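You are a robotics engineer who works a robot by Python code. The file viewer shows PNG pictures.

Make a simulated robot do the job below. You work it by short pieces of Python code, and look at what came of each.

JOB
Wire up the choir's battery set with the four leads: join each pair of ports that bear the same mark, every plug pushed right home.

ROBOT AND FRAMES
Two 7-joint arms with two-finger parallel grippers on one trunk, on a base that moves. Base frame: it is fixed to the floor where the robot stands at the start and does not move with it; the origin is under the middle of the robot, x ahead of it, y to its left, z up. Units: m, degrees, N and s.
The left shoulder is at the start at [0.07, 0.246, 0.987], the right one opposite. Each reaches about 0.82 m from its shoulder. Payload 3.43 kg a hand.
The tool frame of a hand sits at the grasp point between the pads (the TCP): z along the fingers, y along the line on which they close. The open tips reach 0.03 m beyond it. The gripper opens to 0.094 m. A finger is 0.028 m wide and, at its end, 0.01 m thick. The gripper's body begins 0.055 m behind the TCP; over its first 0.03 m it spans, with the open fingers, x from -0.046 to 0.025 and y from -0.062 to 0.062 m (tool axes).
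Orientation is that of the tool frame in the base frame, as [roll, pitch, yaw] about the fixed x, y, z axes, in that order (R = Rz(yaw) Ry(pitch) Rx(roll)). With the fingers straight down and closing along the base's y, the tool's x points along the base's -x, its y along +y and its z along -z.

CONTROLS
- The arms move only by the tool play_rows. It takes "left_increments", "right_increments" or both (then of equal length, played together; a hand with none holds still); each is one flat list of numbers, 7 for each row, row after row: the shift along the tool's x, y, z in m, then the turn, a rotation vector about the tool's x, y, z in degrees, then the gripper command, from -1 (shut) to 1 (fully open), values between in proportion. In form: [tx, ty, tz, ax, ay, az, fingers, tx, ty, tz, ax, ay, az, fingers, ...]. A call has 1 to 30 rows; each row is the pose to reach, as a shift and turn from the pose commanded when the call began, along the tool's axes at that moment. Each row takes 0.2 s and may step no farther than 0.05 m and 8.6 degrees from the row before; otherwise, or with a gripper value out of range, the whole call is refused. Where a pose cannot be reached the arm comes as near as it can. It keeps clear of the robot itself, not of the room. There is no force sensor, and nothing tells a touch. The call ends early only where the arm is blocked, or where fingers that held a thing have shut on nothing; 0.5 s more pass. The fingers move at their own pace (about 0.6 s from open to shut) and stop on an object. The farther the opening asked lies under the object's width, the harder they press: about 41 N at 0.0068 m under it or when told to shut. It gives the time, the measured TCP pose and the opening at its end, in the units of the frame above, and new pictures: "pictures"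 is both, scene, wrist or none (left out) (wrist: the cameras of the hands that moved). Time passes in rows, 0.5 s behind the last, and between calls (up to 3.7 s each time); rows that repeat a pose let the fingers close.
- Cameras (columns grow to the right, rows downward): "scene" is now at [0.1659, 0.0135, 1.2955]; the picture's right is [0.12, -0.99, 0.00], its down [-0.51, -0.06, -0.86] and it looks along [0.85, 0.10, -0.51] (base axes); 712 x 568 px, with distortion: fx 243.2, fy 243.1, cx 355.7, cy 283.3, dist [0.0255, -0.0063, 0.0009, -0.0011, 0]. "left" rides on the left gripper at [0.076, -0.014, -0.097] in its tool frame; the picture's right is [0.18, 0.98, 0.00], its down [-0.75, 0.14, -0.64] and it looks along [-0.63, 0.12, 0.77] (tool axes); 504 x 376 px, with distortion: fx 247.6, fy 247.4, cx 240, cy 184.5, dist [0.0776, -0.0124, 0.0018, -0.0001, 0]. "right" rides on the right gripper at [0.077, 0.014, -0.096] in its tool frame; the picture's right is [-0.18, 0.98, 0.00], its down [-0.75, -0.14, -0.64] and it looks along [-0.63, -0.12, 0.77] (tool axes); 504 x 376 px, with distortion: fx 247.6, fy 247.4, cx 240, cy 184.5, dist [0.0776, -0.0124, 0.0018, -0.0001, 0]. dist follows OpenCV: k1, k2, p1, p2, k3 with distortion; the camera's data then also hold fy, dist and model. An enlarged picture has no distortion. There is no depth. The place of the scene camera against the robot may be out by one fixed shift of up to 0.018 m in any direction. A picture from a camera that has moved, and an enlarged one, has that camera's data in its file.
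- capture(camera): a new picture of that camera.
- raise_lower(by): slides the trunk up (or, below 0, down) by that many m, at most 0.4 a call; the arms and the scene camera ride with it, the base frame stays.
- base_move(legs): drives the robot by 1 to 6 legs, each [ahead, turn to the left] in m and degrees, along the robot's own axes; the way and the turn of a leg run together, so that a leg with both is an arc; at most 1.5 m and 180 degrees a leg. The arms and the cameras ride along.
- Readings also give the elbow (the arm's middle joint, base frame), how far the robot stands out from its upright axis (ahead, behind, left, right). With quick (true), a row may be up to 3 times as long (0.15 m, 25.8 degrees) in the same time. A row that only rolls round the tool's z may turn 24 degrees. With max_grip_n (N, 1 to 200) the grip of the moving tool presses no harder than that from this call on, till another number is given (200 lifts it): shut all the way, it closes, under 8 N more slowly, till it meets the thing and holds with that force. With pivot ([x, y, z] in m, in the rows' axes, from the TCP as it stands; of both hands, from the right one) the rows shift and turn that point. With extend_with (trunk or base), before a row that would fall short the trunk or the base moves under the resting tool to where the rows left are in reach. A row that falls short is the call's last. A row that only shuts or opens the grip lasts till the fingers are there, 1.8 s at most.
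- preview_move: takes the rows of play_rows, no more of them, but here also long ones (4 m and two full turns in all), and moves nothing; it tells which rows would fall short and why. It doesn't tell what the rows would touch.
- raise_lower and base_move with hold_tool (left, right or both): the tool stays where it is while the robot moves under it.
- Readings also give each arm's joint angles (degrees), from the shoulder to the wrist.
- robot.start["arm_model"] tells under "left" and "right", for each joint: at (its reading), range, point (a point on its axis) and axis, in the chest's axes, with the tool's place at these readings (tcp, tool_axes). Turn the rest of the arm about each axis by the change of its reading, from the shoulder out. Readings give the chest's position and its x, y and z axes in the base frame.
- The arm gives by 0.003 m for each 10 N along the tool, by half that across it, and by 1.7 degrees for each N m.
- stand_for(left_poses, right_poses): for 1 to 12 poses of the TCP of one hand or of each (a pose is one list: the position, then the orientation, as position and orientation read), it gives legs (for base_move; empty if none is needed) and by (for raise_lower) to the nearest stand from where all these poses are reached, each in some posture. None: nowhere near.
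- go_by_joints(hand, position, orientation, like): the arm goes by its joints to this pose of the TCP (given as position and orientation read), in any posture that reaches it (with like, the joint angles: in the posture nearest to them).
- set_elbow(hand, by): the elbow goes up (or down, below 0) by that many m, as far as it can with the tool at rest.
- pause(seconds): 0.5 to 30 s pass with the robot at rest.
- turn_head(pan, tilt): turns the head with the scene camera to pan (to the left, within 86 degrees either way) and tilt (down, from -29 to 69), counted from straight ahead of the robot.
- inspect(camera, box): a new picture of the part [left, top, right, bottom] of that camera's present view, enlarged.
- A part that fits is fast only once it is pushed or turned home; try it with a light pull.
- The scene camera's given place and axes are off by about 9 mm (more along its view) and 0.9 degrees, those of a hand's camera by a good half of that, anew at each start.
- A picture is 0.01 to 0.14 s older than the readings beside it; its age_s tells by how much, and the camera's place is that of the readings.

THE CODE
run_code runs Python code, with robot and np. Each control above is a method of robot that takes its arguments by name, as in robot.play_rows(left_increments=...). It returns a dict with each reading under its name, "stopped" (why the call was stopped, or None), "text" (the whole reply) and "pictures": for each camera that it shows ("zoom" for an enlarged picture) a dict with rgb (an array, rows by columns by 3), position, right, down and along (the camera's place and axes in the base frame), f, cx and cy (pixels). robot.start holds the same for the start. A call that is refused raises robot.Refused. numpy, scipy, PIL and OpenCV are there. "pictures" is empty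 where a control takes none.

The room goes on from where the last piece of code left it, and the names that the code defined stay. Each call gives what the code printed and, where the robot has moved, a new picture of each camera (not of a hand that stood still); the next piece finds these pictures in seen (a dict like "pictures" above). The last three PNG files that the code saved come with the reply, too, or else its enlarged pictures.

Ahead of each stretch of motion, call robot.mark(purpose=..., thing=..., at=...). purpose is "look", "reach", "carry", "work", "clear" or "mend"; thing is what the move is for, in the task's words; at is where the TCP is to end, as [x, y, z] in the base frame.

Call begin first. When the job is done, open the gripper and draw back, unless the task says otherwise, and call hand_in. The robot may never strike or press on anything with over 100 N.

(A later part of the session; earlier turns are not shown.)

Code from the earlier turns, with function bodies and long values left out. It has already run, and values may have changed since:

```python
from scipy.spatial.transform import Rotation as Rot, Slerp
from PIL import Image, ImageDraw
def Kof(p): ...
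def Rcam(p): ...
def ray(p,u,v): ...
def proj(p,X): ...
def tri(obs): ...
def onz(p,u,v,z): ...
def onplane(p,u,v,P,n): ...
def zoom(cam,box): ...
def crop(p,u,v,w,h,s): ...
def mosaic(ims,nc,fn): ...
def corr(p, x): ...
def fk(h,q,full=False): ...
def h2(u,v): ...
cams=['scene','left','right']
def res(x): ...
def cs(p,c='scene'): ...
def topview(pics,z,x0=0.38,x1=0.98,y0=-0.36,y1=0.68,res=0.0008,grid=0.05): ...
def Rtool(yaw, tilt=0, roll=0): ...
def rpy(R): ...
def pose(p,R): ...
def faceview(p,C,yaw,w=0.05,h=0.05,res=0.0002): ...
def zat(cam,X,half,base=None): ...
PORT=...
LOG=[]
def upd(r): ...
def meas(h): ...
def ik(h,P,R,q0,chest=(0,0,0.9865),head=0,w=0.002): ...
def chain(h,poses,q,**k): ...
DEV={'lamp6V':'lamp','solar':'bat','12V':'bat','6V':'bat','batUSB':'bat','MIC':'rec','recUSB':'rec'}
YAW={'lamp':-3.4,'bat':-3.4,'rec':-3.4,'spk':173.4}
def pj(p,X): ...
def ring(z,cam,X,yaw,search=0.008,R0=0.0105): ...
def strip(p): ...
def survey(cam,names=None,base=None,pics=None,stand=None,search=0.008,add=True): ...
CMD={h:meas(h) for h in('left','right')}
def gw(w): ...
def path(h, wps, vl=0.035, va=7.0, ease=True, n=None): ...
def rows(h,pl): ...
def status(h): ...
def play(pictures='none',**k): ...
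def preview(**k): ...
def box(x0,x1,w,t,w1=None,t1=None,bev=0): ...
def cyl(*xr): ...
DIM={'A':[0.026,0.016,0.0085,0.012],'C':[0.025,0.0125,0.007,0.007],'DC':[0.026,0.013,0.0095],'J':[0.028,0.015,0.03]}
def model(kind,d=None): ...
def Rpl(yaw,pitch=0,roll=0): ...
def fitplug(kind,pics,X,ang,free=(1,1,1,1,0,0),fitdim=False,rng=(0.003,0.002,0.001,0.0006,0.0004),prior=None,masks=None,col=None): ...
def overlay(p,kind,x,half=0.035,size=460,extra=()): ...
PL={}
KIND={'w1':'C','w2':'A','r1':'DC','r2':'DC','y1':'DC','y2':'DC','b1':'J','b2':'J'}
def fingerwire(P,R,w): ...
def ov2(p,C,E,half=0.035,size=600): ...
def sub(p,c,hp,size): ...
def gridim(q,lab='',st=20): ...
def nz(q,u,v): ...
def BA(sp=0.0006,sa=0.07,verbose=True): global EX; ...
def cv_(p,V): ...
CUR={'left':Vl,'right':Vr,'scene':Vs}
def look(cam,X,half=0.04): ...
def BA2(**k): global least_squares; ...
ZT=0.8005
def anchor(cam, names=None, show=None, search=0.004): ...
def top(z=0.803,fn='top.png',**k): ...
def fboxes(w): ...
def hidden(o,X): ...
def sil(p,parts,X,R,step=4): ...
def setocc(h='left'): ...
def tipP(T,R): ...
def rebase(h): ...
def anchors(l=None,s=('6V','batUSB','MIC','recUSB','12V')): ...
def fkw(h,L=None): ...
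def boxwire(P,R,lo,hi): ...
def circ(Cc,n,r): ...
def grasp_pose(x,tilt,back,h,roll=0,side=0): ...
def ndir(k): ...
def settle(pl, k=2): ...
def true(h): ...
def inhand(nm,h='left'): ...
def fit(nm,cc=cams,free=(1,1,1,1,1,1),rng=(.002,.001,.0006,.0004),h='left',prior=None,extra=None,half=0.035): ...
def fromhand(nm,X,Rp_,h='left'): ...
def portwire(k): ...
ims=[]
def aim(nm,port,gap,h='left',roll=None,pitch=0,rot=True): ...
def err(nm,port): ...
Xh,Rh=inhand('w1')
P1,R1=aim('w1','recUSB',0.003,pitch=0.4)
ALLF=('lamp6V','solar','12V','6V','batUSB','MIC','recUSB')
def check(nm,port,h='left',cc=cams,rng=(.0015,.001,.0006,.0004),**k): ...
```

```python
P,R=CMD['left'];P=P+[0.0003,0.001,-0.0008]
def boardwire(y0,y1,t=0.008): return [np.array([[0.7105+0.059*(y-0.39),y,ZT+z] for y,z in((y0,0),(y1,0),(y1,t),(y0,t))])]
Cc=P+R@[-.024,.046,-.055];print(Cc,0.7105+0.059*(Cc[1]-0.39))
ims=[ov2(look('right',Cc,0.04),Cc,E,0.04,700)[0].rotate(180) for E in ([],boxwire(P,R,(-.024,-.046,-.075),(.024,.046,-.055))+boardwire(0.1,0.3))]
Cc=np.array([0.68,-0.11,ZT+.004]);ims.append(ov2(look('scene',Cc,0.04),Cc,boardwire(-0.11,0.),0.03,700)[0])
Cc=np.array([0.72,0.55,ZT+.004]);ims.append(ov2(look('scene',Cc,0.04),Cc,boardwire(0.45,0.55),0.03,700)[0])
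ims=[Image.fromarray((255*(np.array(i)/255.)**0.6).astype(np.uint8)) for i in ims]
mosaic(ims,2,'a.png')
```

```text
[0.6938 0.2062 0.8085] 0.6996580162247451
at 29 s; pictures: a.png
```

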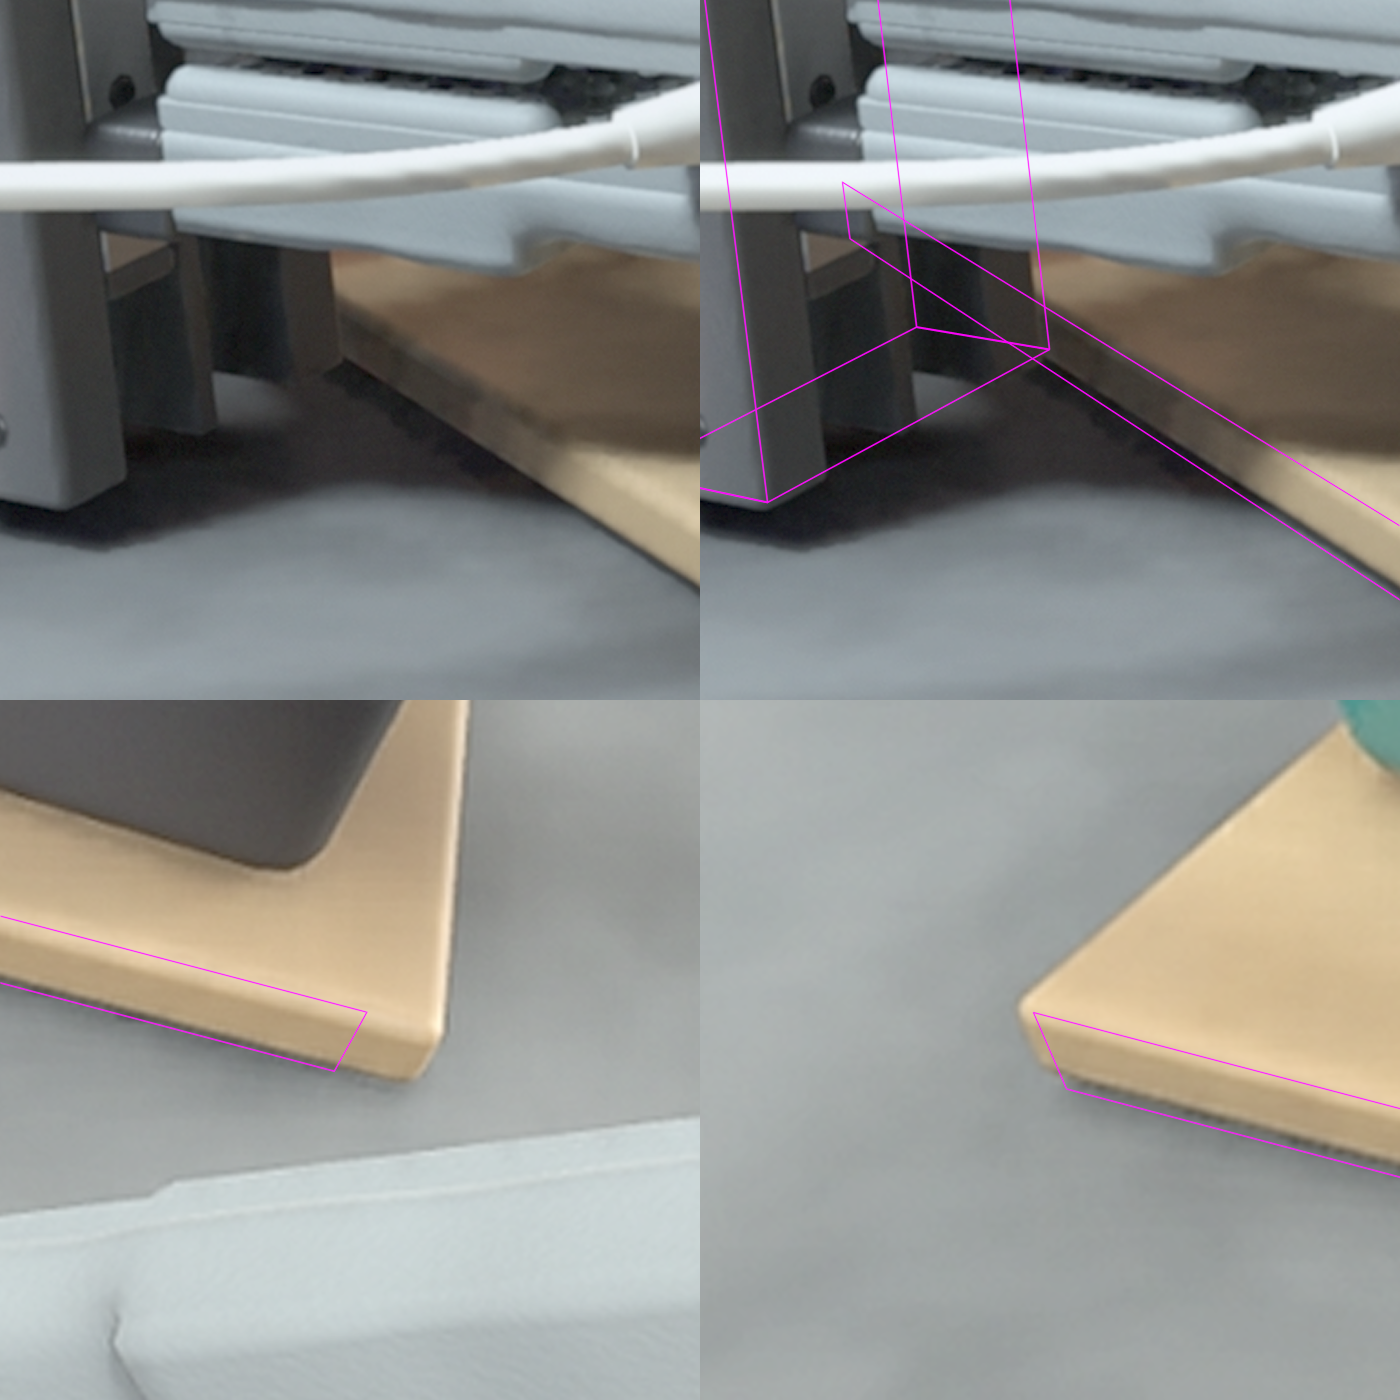

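```python
def about(h,Cc,D): P,R=CMD[h];return Cc+D@(P-Cc),D@R
n=ndir('recUSB');l=np.array([-n[1],n[0],0]);x=PL['w1'];tipX=x[:3]+Rpl(*x[3:6])[:,0]*0.0066
D=(Rot.from_rotvec([0,0,np.radians(3)])*Rot.from_rotvec(l*np.radians(1.2))).as_matrix()
P1,R1=about('left',tipX,D);P1=P1+[0,0,0.0002]+l*0.0001
robot.mark(purpose='work',thing='push the small USB plug into the receiver',at=(P1+n*0.0095).tolist())
r=play(left=[(P1+n*d,R1,-1) for d in(0.0005,0.002,0.004,0.006,0.008,0.010,0.0117,0.0125)])
```

```text
left at [0.7029 0.1433 0.8519] off mm [-4.9  2.7 -1.2] deg [ 0.03 -0.16 -0.87] w 0.0068 q [60.7, 62.5, 105.5, 100.8, 2.4, -27.4, -6.3] elb [0.3359, 0.4887, 0.9182] chest [0.1171, 0.0006, 0.9869] t 30.4
["left joints allow a turn about the tool's z of: [200.0, -220.0]"]
at 30 s; pictures: scene, left
```

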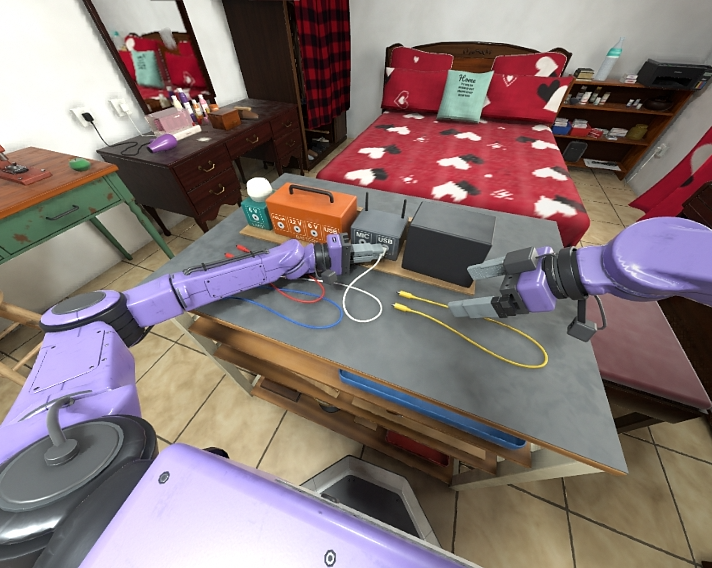

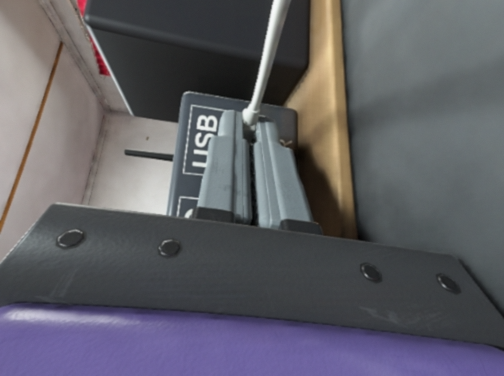

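```python
Xh=np.array([-0.0097,0,0.0375])
check('w1','recUSB')
def raw(Cc,half=0.025,cc=cams,fn='b.png',size=620):
    mosaic([ov2(look(c,np.array(Cc),half*1.3),np.array(Cc),[],half,size)[0] for c in cc],3,fn)
raw(PORT['recUSB']-n*0.008)
```

```text
anchor left {} [0. 0. 0.] [0. 0. 0.] cost 0.0
anchor right {'recUSB': 40} [-0.5  0.3 -0.2] [-0.01  0.02  0.04] cost 0.7
anchor scene {'lamp6V': 72, 'solar': 72, '12V': 72, '6V': 72, 'MIC': 43, 'recUSB': 39} [ 0.3  0.  -0.1] [ 0.01 -0.02 -0.02] cost 1.0
true [0.7022 0.1422 0.853 ] tip [0.7167 0.116  0.8513] off [-5.6  1.6 -0.1]
w1 vs recUSB: tip along 3.4 left 0.39 up 0.89 | shoulder along -3.23 left 0.13 up 1.05 | yaw 2.3 pitch 1.4 roll 4.6
C X [0.7283 0.1141 0.8503] ang [-1.8  1.6  4.8] dim [26.  12.4  7.5  6.6] sd [0.07 0.08 0.05 0.31 0.22 0.5 ] n [50, 2, 57] rms 0.52
w1 vs recUSB: tip along 2.9 left 0.20 up 0.11 | shoulder along -3.73 left 0.02 up 0.29 | yaw 1.6 pitch 1.6 roll 4.8
in hand [-9.2  0.8 37.4] axis [-0.8584  0.0089  0.5129] tip centre behind shoulder 11.7 tip h 50.8
at 30 s; pictures: a.png, b.png
```

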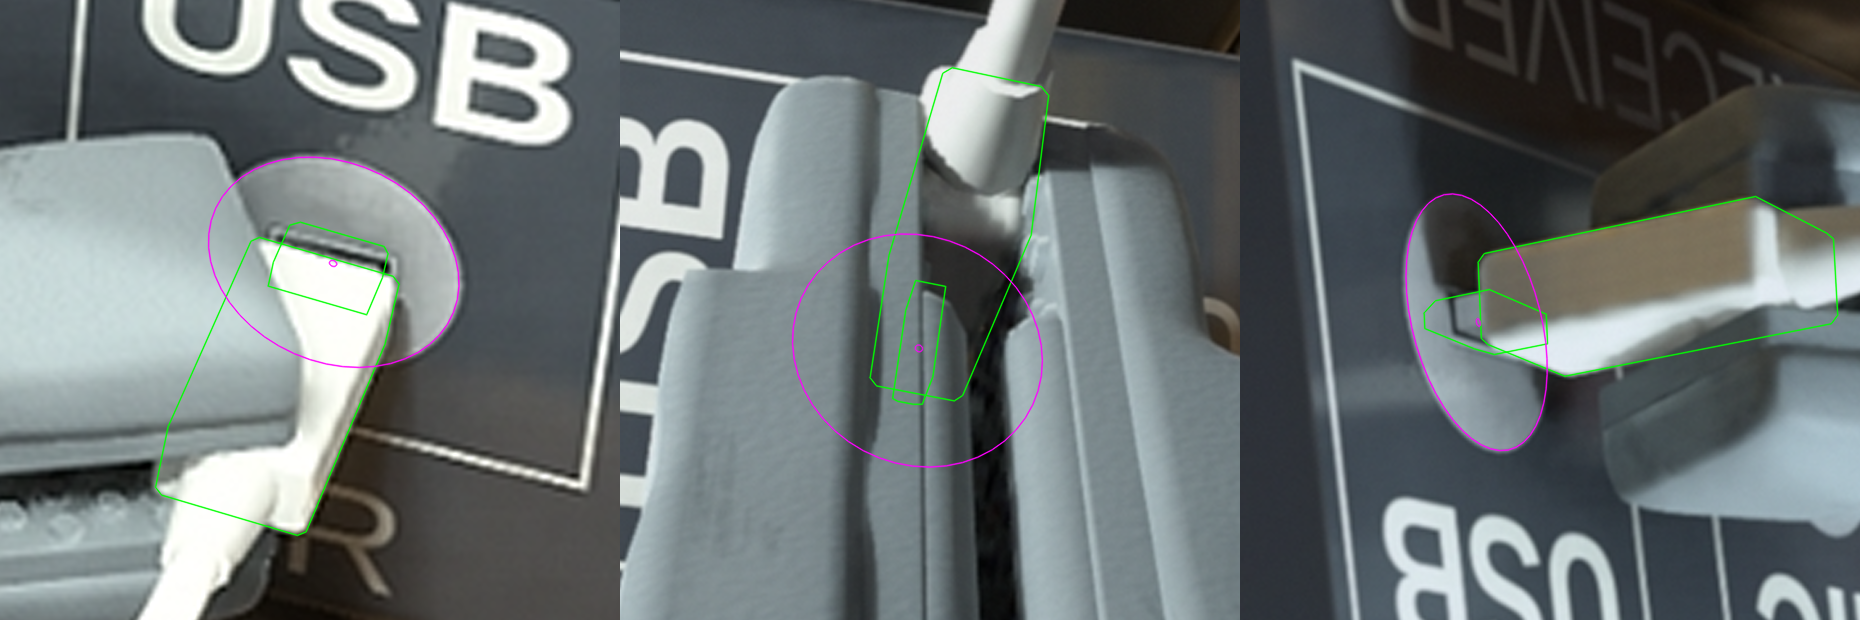

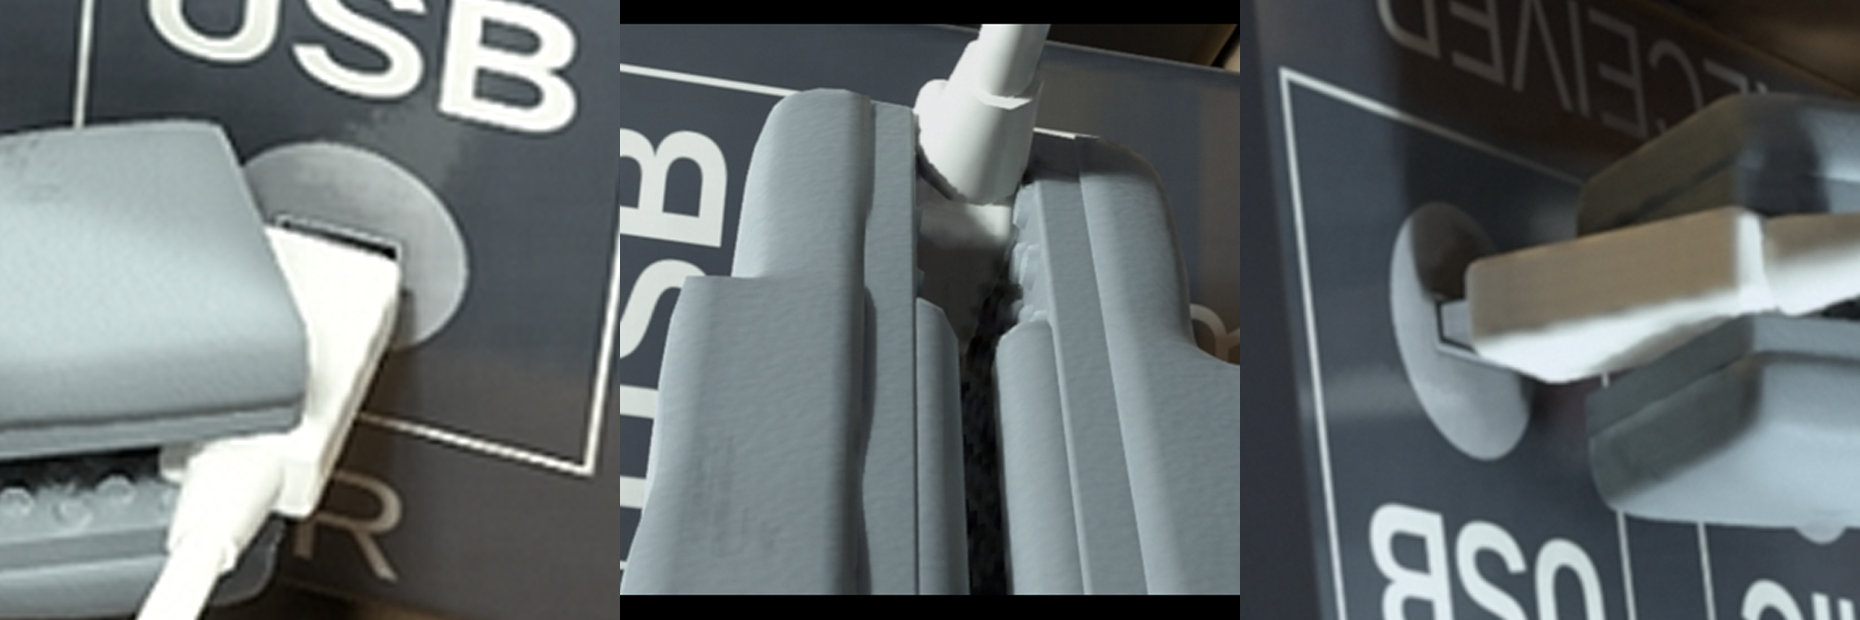

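```python
r=upd(robot.pause(seconds=0.5));status('left')
check('w1','recUSB')
P,R=true('left');Cc=P+R@[-.024,.046,-.055];print(Cc,0.7105+0.059*(Cc[1]-0.39))
def gam(i,g=0.6): return Image.fromarray((255*(np.array(i)/255.)**g).astype(np.uint8))
ims=[ov2(look('right',Cc,0.04),Cc,boxwire(P,R,(-.024,-.046,-.075),(.024,.046,-.055))+boardwire(0.1,0.3),0.03,700)[0].rotate(180)]
W=P+R@[0,0,-.19];ims.append(ov2(look('right',W,0.09),W,[circ(W,W-CUR['right']['pose']['position'],0.05)],0.075,700)[0].rotate(180))
ims.append(ov2(look('right',PORT['recUSB'],0.012),PORT['recUSB'],[],0.009,700)[0].rotate(180))
ims.append(ov2(look('scene',PORT['recUSB'],0.012),PORT['recUSB'],[],0.009,700)[0])
mosaic([gam(i) for i in ims],2,'b.png')
```

```text
left at [0.703  0.1433 0.8519] off mm [-4.8  2.7 -1.2] deg [ 0.03 -0.16 -0.87] w 0.0068 q [60.7, 62.5, 105.5, 100.7, 2.4, -27.5, -6.3] elb [0.3359, 0.4887, 0.9182] chest [0.1171, 0.0005, 0.9869] t 30.9
anchor left {} [0. 0. 0.] [0. 0. 0.] cost 0.0
anchor right {'recUSB': 40} [-0.6  0.3 -0.2] [-0.01  0.02  0.04] cost 0.9
anchor scene {'lamp6V': 72, 'solar': 72, '12V': 72, '6V': 72, 'MIC': 43, 'recUSB': 38} [ 0.3  0.1 -0.1] [ 0.   -0.01 -0.02] cost 0.8
true [0.7023 0.1422 0.853 ] tip [0.7168 0.116  0.8513] off [-5.5  1.6 -0.1]
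w1 vs recUSB: tip along 3.4 left 0.42 up 0.89 | shoulder along -3.17 left 0.16 up 1.05 | yaw 2.2 pitch 1.4 roll 4.6
C X [0.7284 0.1141 0.8503] ang [-1.8  1.6  4.7] dim [26.  12.4  7.5  6.6] sd [0.08 0.08 0.05 0.35 0.23 0.49] n [45, 1, 57] rms 0.53
w1 vs recUSB: tip along 3.0 left 0.23 up 0.09 | shoulder along -3.62 left 0.04 up 0.27 | yaw 1.6 pitch 1.6 roll 4.7
in hand [-9.2  0.8 37.4] axis [-0.8589  0.0098  0.5121] tip centre behind shoulder 11.7 tip h 50.8
[0.6959 0.2043 0.8102] 0.6995439238754444
at 31 s; pictures: scene, a.png, b.png
```

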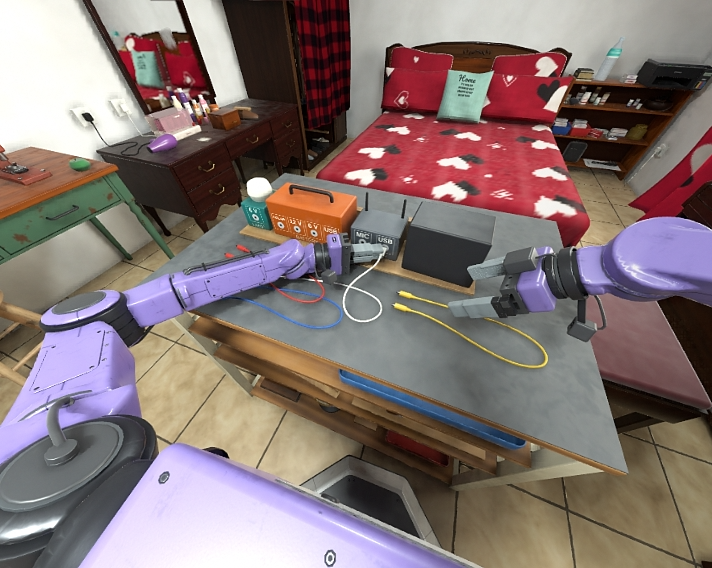

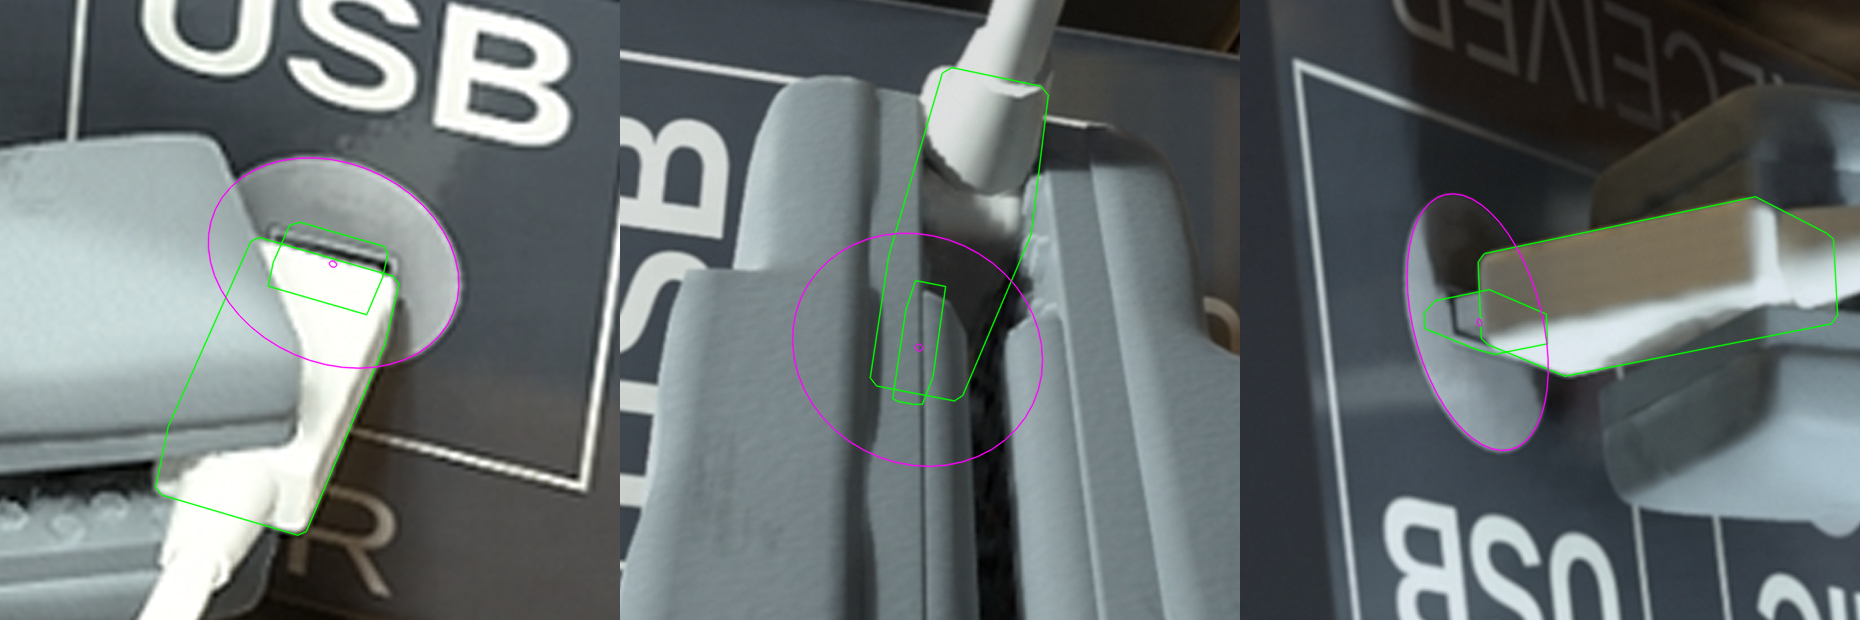

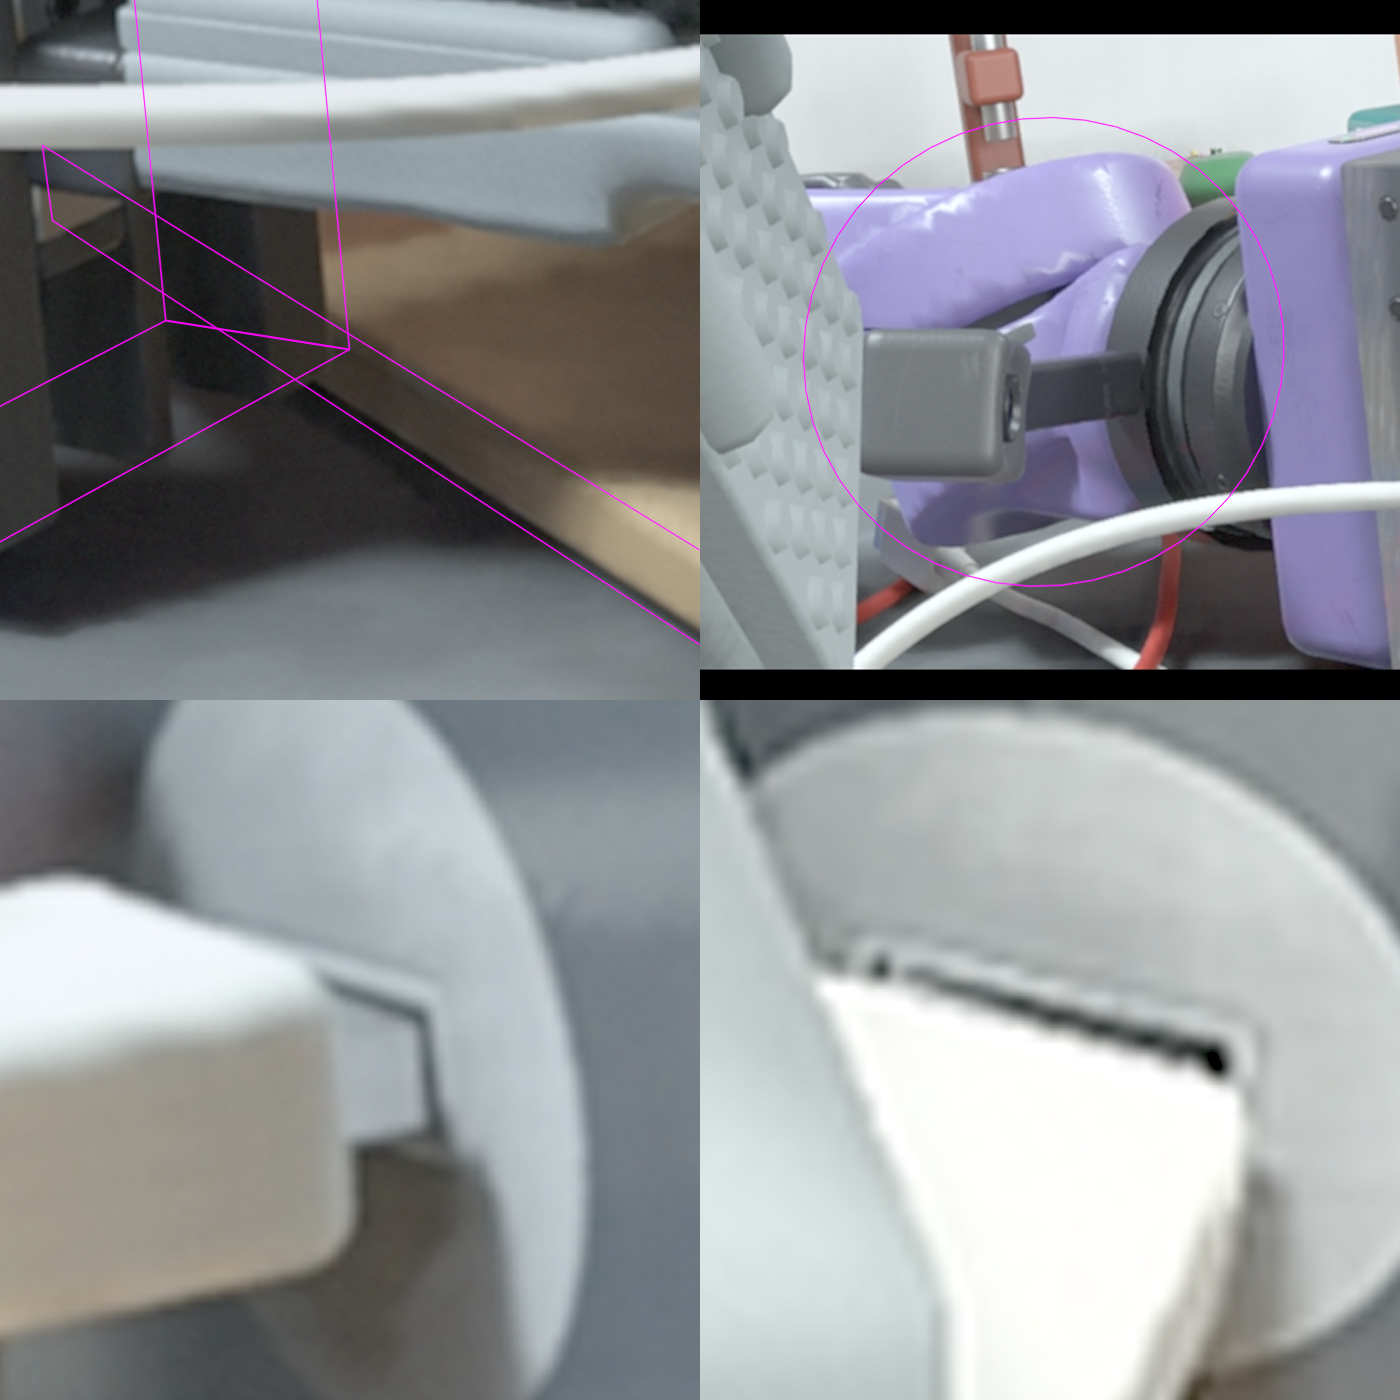

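```python
Cc=PORT['recUSB']+n*0.008
pl=[]
for t in (0.25,0.5,0.75,1,1):
    D=(Rot.from_rotvec([0,0,np.radians(0.5*t)])*Rot.from_rotvec(l*np.radians(-1.2*t))*Rot.from_rotvec(n*np.radians(-3.2*t))).as_matrix()
    pl.append((*about('left',Cc,D),-1))
robot.mark(purpose='work',thing='push the small USB plug into the receiver',at=pl[-1][0].tolist())
r=play(left=pl)
```

```text
left at [0.7042 0.1414 0.849 ] off mm [-3.3  0.9 -2. ] deg [ 0.26 -0.08 -0.75] w 0.0068 q [55.5, 61.5, 110.1, 100.3, 6.5, -28.0, -11.3] elb [0.3297, 0.4855, 0.9046] chest [0.1172, 0.0006, 0.9869] t 32.1
["left joints allow a turn about the tool's z of: [190.0, -220.0]"]
at 32 s; pictures: scene, left
```

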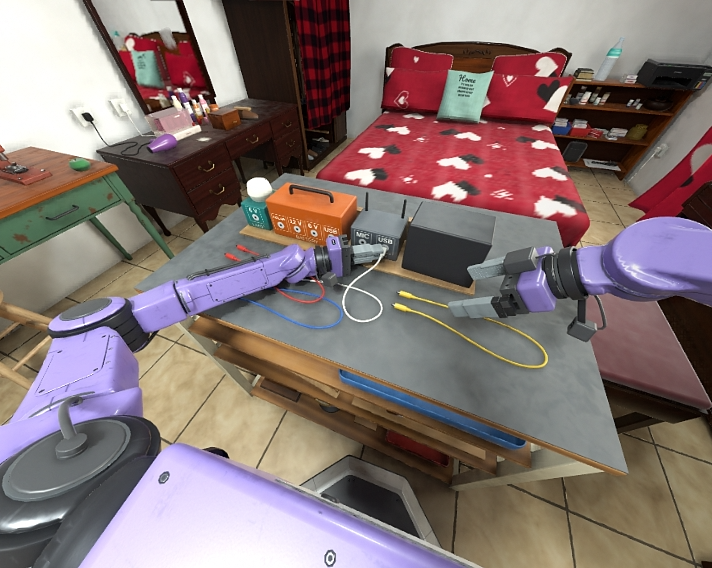

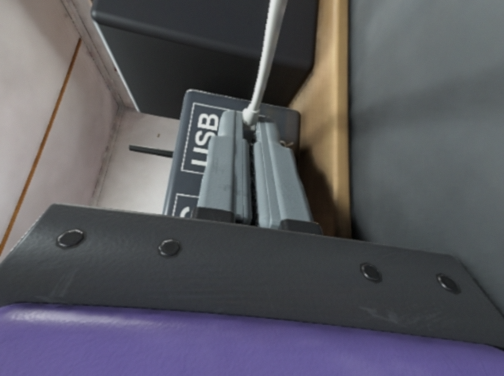

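```python
check('w1','recUSB')
raw(PORT['recUSB']-n*0.004,0.018,('scene','right'))
```

```text
anchor left {} [0. 0. 0.] [0. 0. 0.] cost 0.0
anchor right {'recUSB': 41} [-0.6  0.3 -0.2] [-0.    0.01  0.04] cost 0.8
anchor scene {'lamp6V': 72, 'solar': 72, '12V': 72, '6V': 72, 'MIC': 49, 'recUSB': 40} [ 0.3  0.1 -0.1] [ 0.   -0.01 -0.02] cost 0.8
true [0.7019 0.1425 0.8503] tip [0.7168 0.1164 0.8503] off [-5.6  2.  -0.6]
w1 vs recUSB: tip along 3.4 left 1.06 up 0.24 | shoulder along -3.19 left 0.73 up 0.29 | yaw 2.9 pitch 0.5 roll 1.7
C X [0.729  0.1139 0.8502] ang [-1.5  0.4  1.6] dim [26.  12.4  7.5  6.6] sd [0.07 0.08 0.05 0.32 0.22 0.43] n [54, 3, 58] rms 0.49
w1 vs recUSB: tip along 3.6 left 0.09 up 0.16 | shoulder along -3.02 left -0.13 up 0.20 | yaw 1.9 pitch 0.4 roll 1.6
in hand [-9.4  0.1 38.3] axis [-0.8562  0.0054  0.5167] tip centre behind shoulder 12.3 tip h 49.8
at 32 s; pictures: a.png, b.png
```

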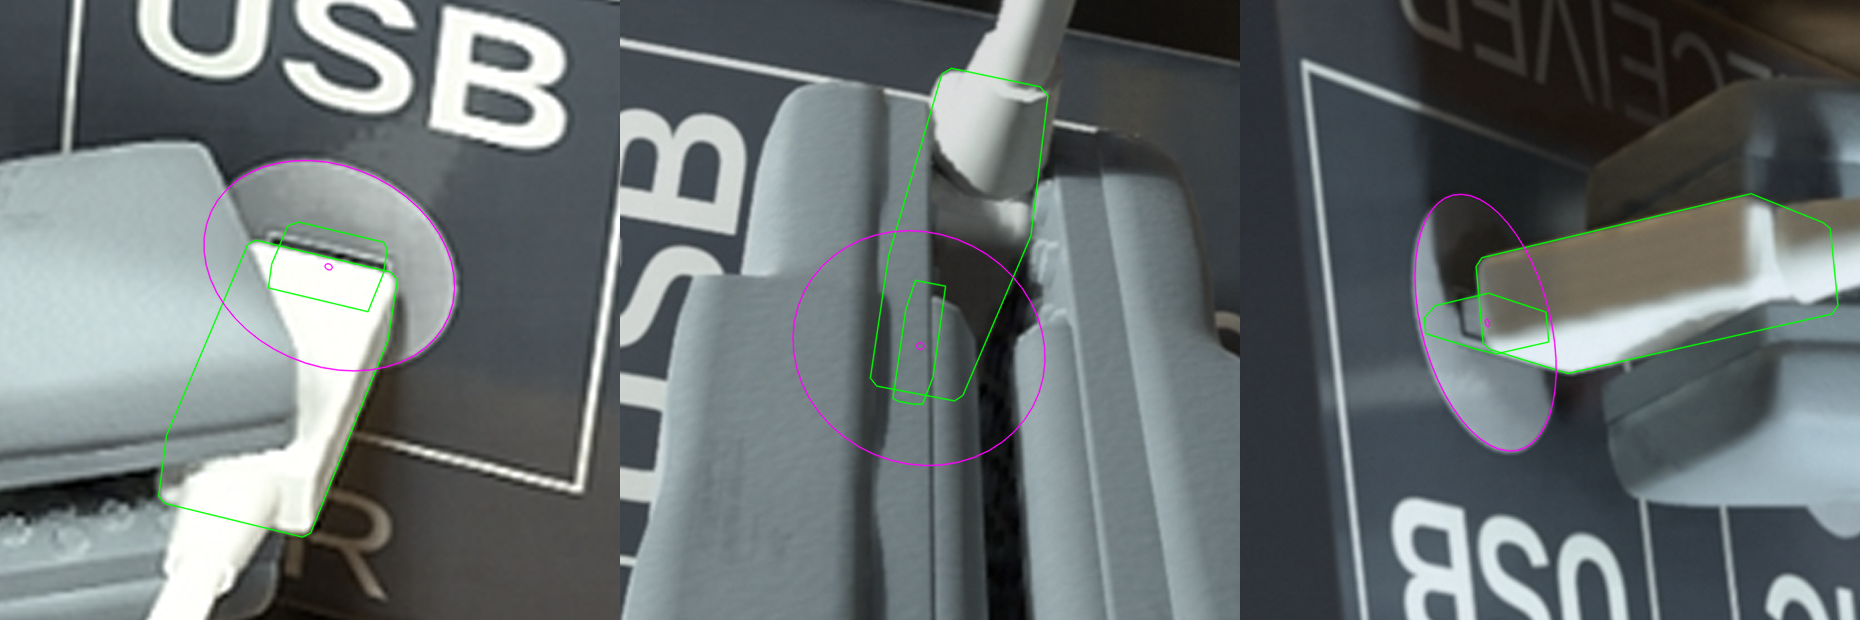

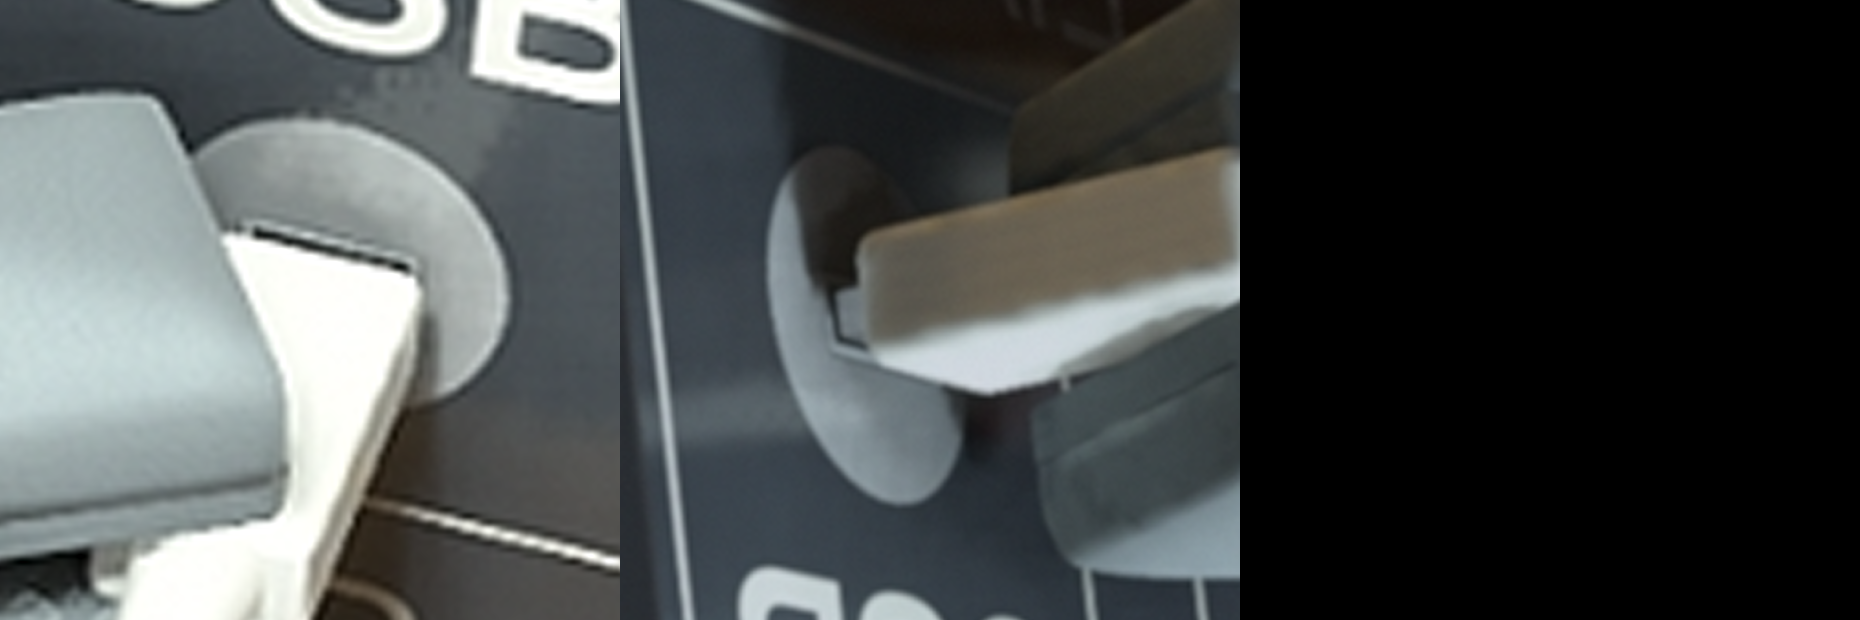

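```python
Rc=Rot.from_euler('z',-0.3,degrees=True).as_matrix()
for L in LOG[-5:]: print(Rc@fkw('left',L)[0]+[0.119,0,0.9865],L['left_position'])
P0,R0=CMD['left']
r=play(left=[(P0+n*a-l*b,R0,-1) for a,b in((0,0.001),(0.0005,0.002),(0.0015,0.0023),(0.002,0.0024))])
```

```text
[0.6741 0.1414 0.8728] [0.6731, 0.1428, 0.8731]
[0.6984 0.145  0.8513] [0.6973, 0.1456, 0.8508]
[0.704  0.1427 0.8509] [0.7029, 0.1433, 0.8519]
[0.7044 0.1432 0.8507] [0.703, 0.1433, 0.8519]
[0.7045 0.1427 0.8491] [0.7042, 0.1414, 0.849]
left at [0.7049 0.1427 0.8504] off mm [-4.5  4.7 -0.6] deg [ 0.38  0.1  -0.05] w 0.0068 q [55.7, 61.2, 110.0, 100.2, 6.3, -26.9, -11.5] elb [0.3308, 0.4876, 0.902] chest [0.1166, 0.0009, 0.9869] t 33.2
["left joints allow a turn about the tool's z of: [190.0, -220.0]"]
at 33 s; pictures: scene
```

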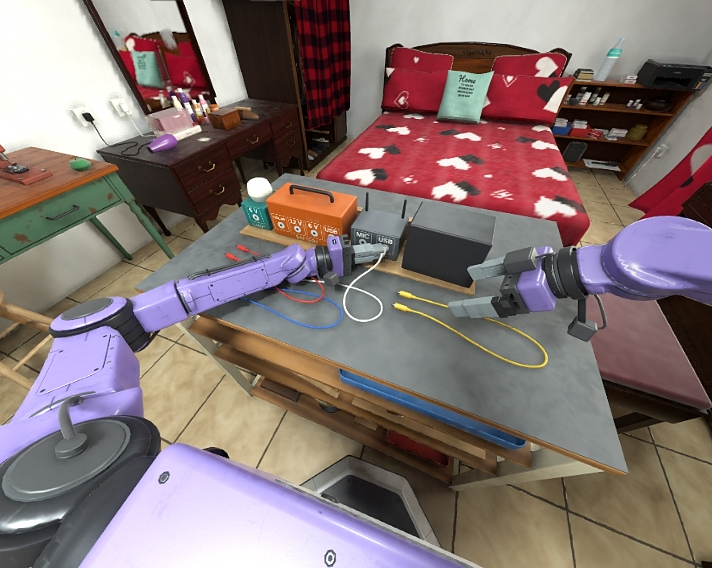

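```python
check('w1','recUSB')
raw(PORT['recUSB']-n*0.004,0.018,('scene','right'))
```

```text
anchor left {} [0. 0. 0.] [0. 0. 0.] cost 0.0
anchor right {'recUSB': 38} [-0.1  0.2  0.5] [ 0.03 -0.02  0.01] cost 0.6
anchor scene {'lamp6V': 72, 'solar': 72, '12V': 72, '6V': 72, 'MIC': 47, 'recUSB': 37} [ 0.2 -0.1 -0. ] [ 0.02 -0.01 -0.03] cost 0.8
true [0.7047 0.1428 0.8491] tip [0.7199 0.1169 0.849 ] off [-4.7  4.8 -1.8]
w1 vs recUSB: tip along 6.5 left 1.86 up -1.15 | shoulder along -0.11 left 1.45 up -1.07 | yaw 3.5 pitch 0.7 roll 1.7
C X [0.7317 0.1149 0.8496] ang [-0.9  0.3  1.7] dim [26.  12.4  7.5  6.6] sd [0.07 0.1  0.05 0.4  0.17 0.35] n [44, 17, 58] rms 0.55
w1 vs recUSB: tip along 6.2 left 1.35 up -0.37 | shoulder along -0.38 left 1.06 up -0.34 | yaw 2.5 pitch 0.3 roll 1.7
in hand [-9.3 -0.7 37.7] axis [-0.8558 -0.0013  0.5173] tip centre behind shoulder 11.9 tip h 48.5
at 33 s; pictures: a.png, b.png
```

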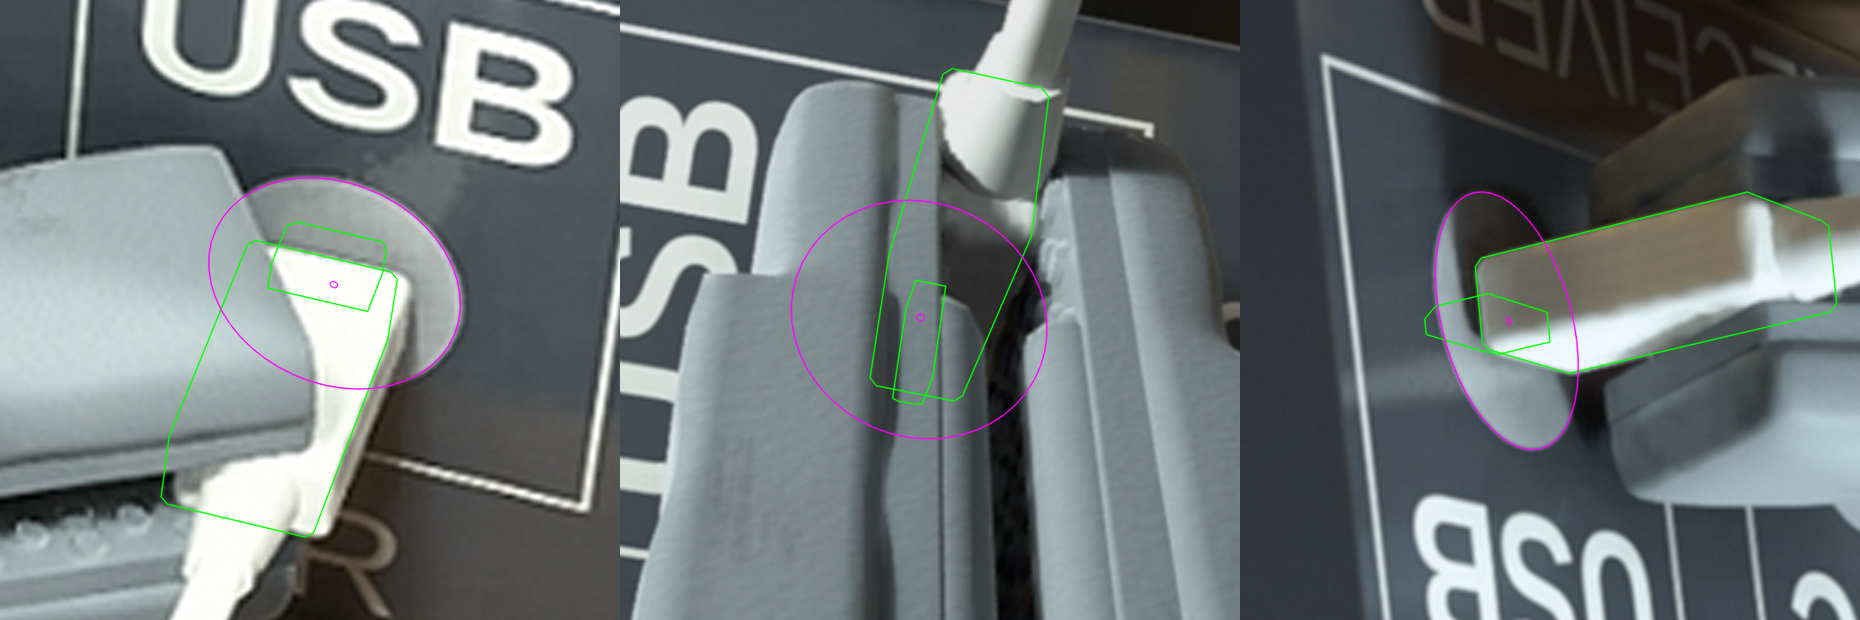

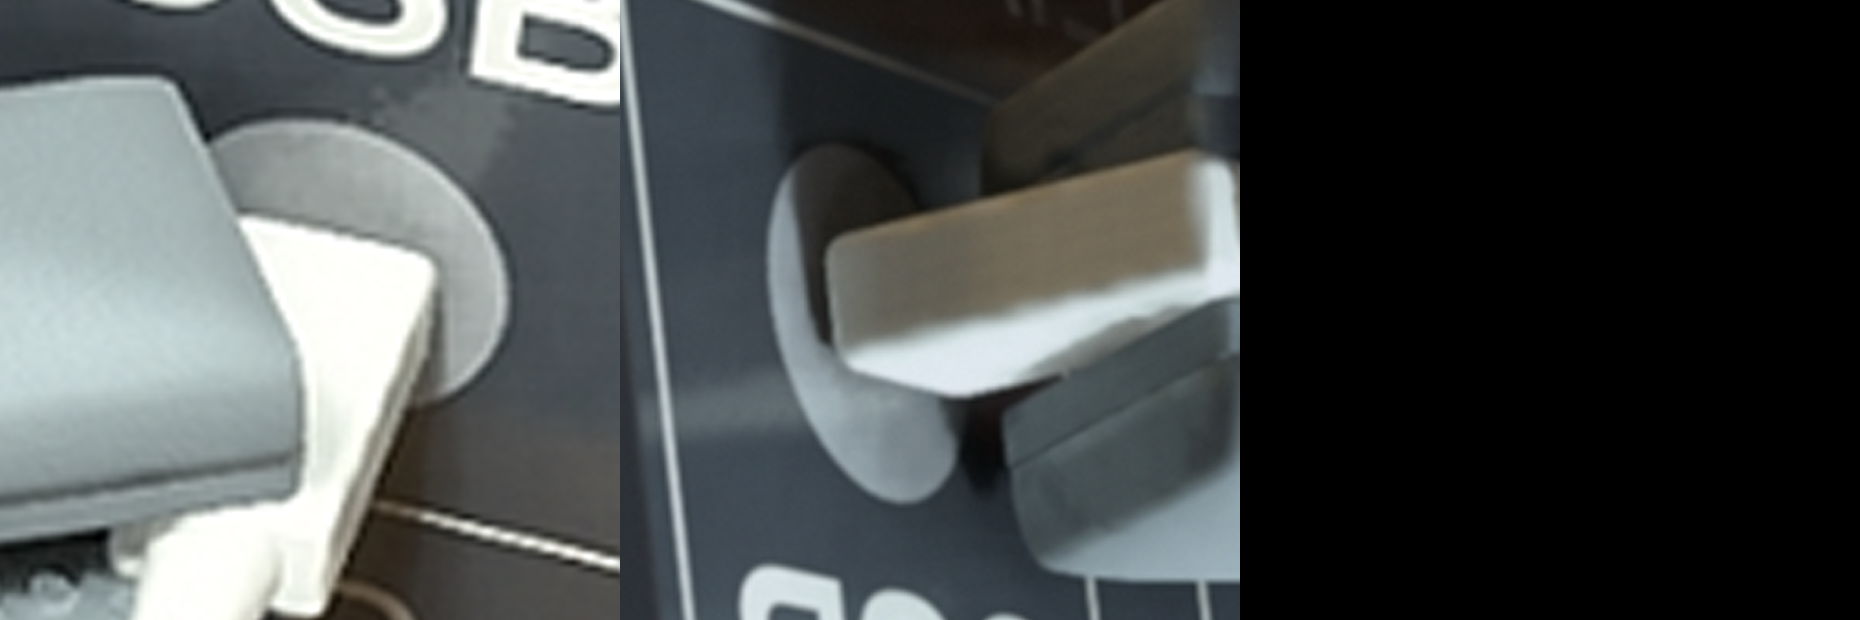

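```python
def seat(nm,port,cc=('scene','right'),gap=0.001,ang=None,h='left',fn='a.png'):
    PL[nm][:3]=PORT[port]-ndir(port)*gap
    if ang is not None: PL[nm][3:6]=ang
    ims=fit(nm,cc=cc,rng=(.001,.0006,.0004,.0003),extra=portwire(port),half=0.025,prior=[.002,.0004,.0004,2,2,2],h=h);err(nm,port)
    if fn: mosaic(ims,3,fn)
    return ims
seat('w1','recUSB')
P,R=true('left');Cc=P+R@[-.024,.046,-.055];print(Cc,0.7105+0.059*(Cc[1]-0.39))
mosaic([gam(ov2(look('right',Cc,0.04),Cc,E,0.03,700)[0].rotate(180),.5) for E in([],boxwire(P,R,(-.024,-.046,-.075),(.024,.046,-.055))+boardwire(0.1,0.3))],2,'b.png')
```

```text
C X [0.731  0.1136 0.85  ] ang [-0.7  0.6  2.2] dim [26.  12.4  7.5  6.6] sd [0.08 0.09 0.05 0.35 0.23 0.47] n [58, 61] rms 0.5
w1 vs recUSB: tip along 5.6 left 0.07 up -0.01 | shoulder along -1.01 left -0.24 up 0.05 | yaw 2.7 pitch 0.6 roll 2.2
[0.6975 0.2025 0.8033] 0.6994350235608966
at 33 s; pictures: a.png, b.png
```

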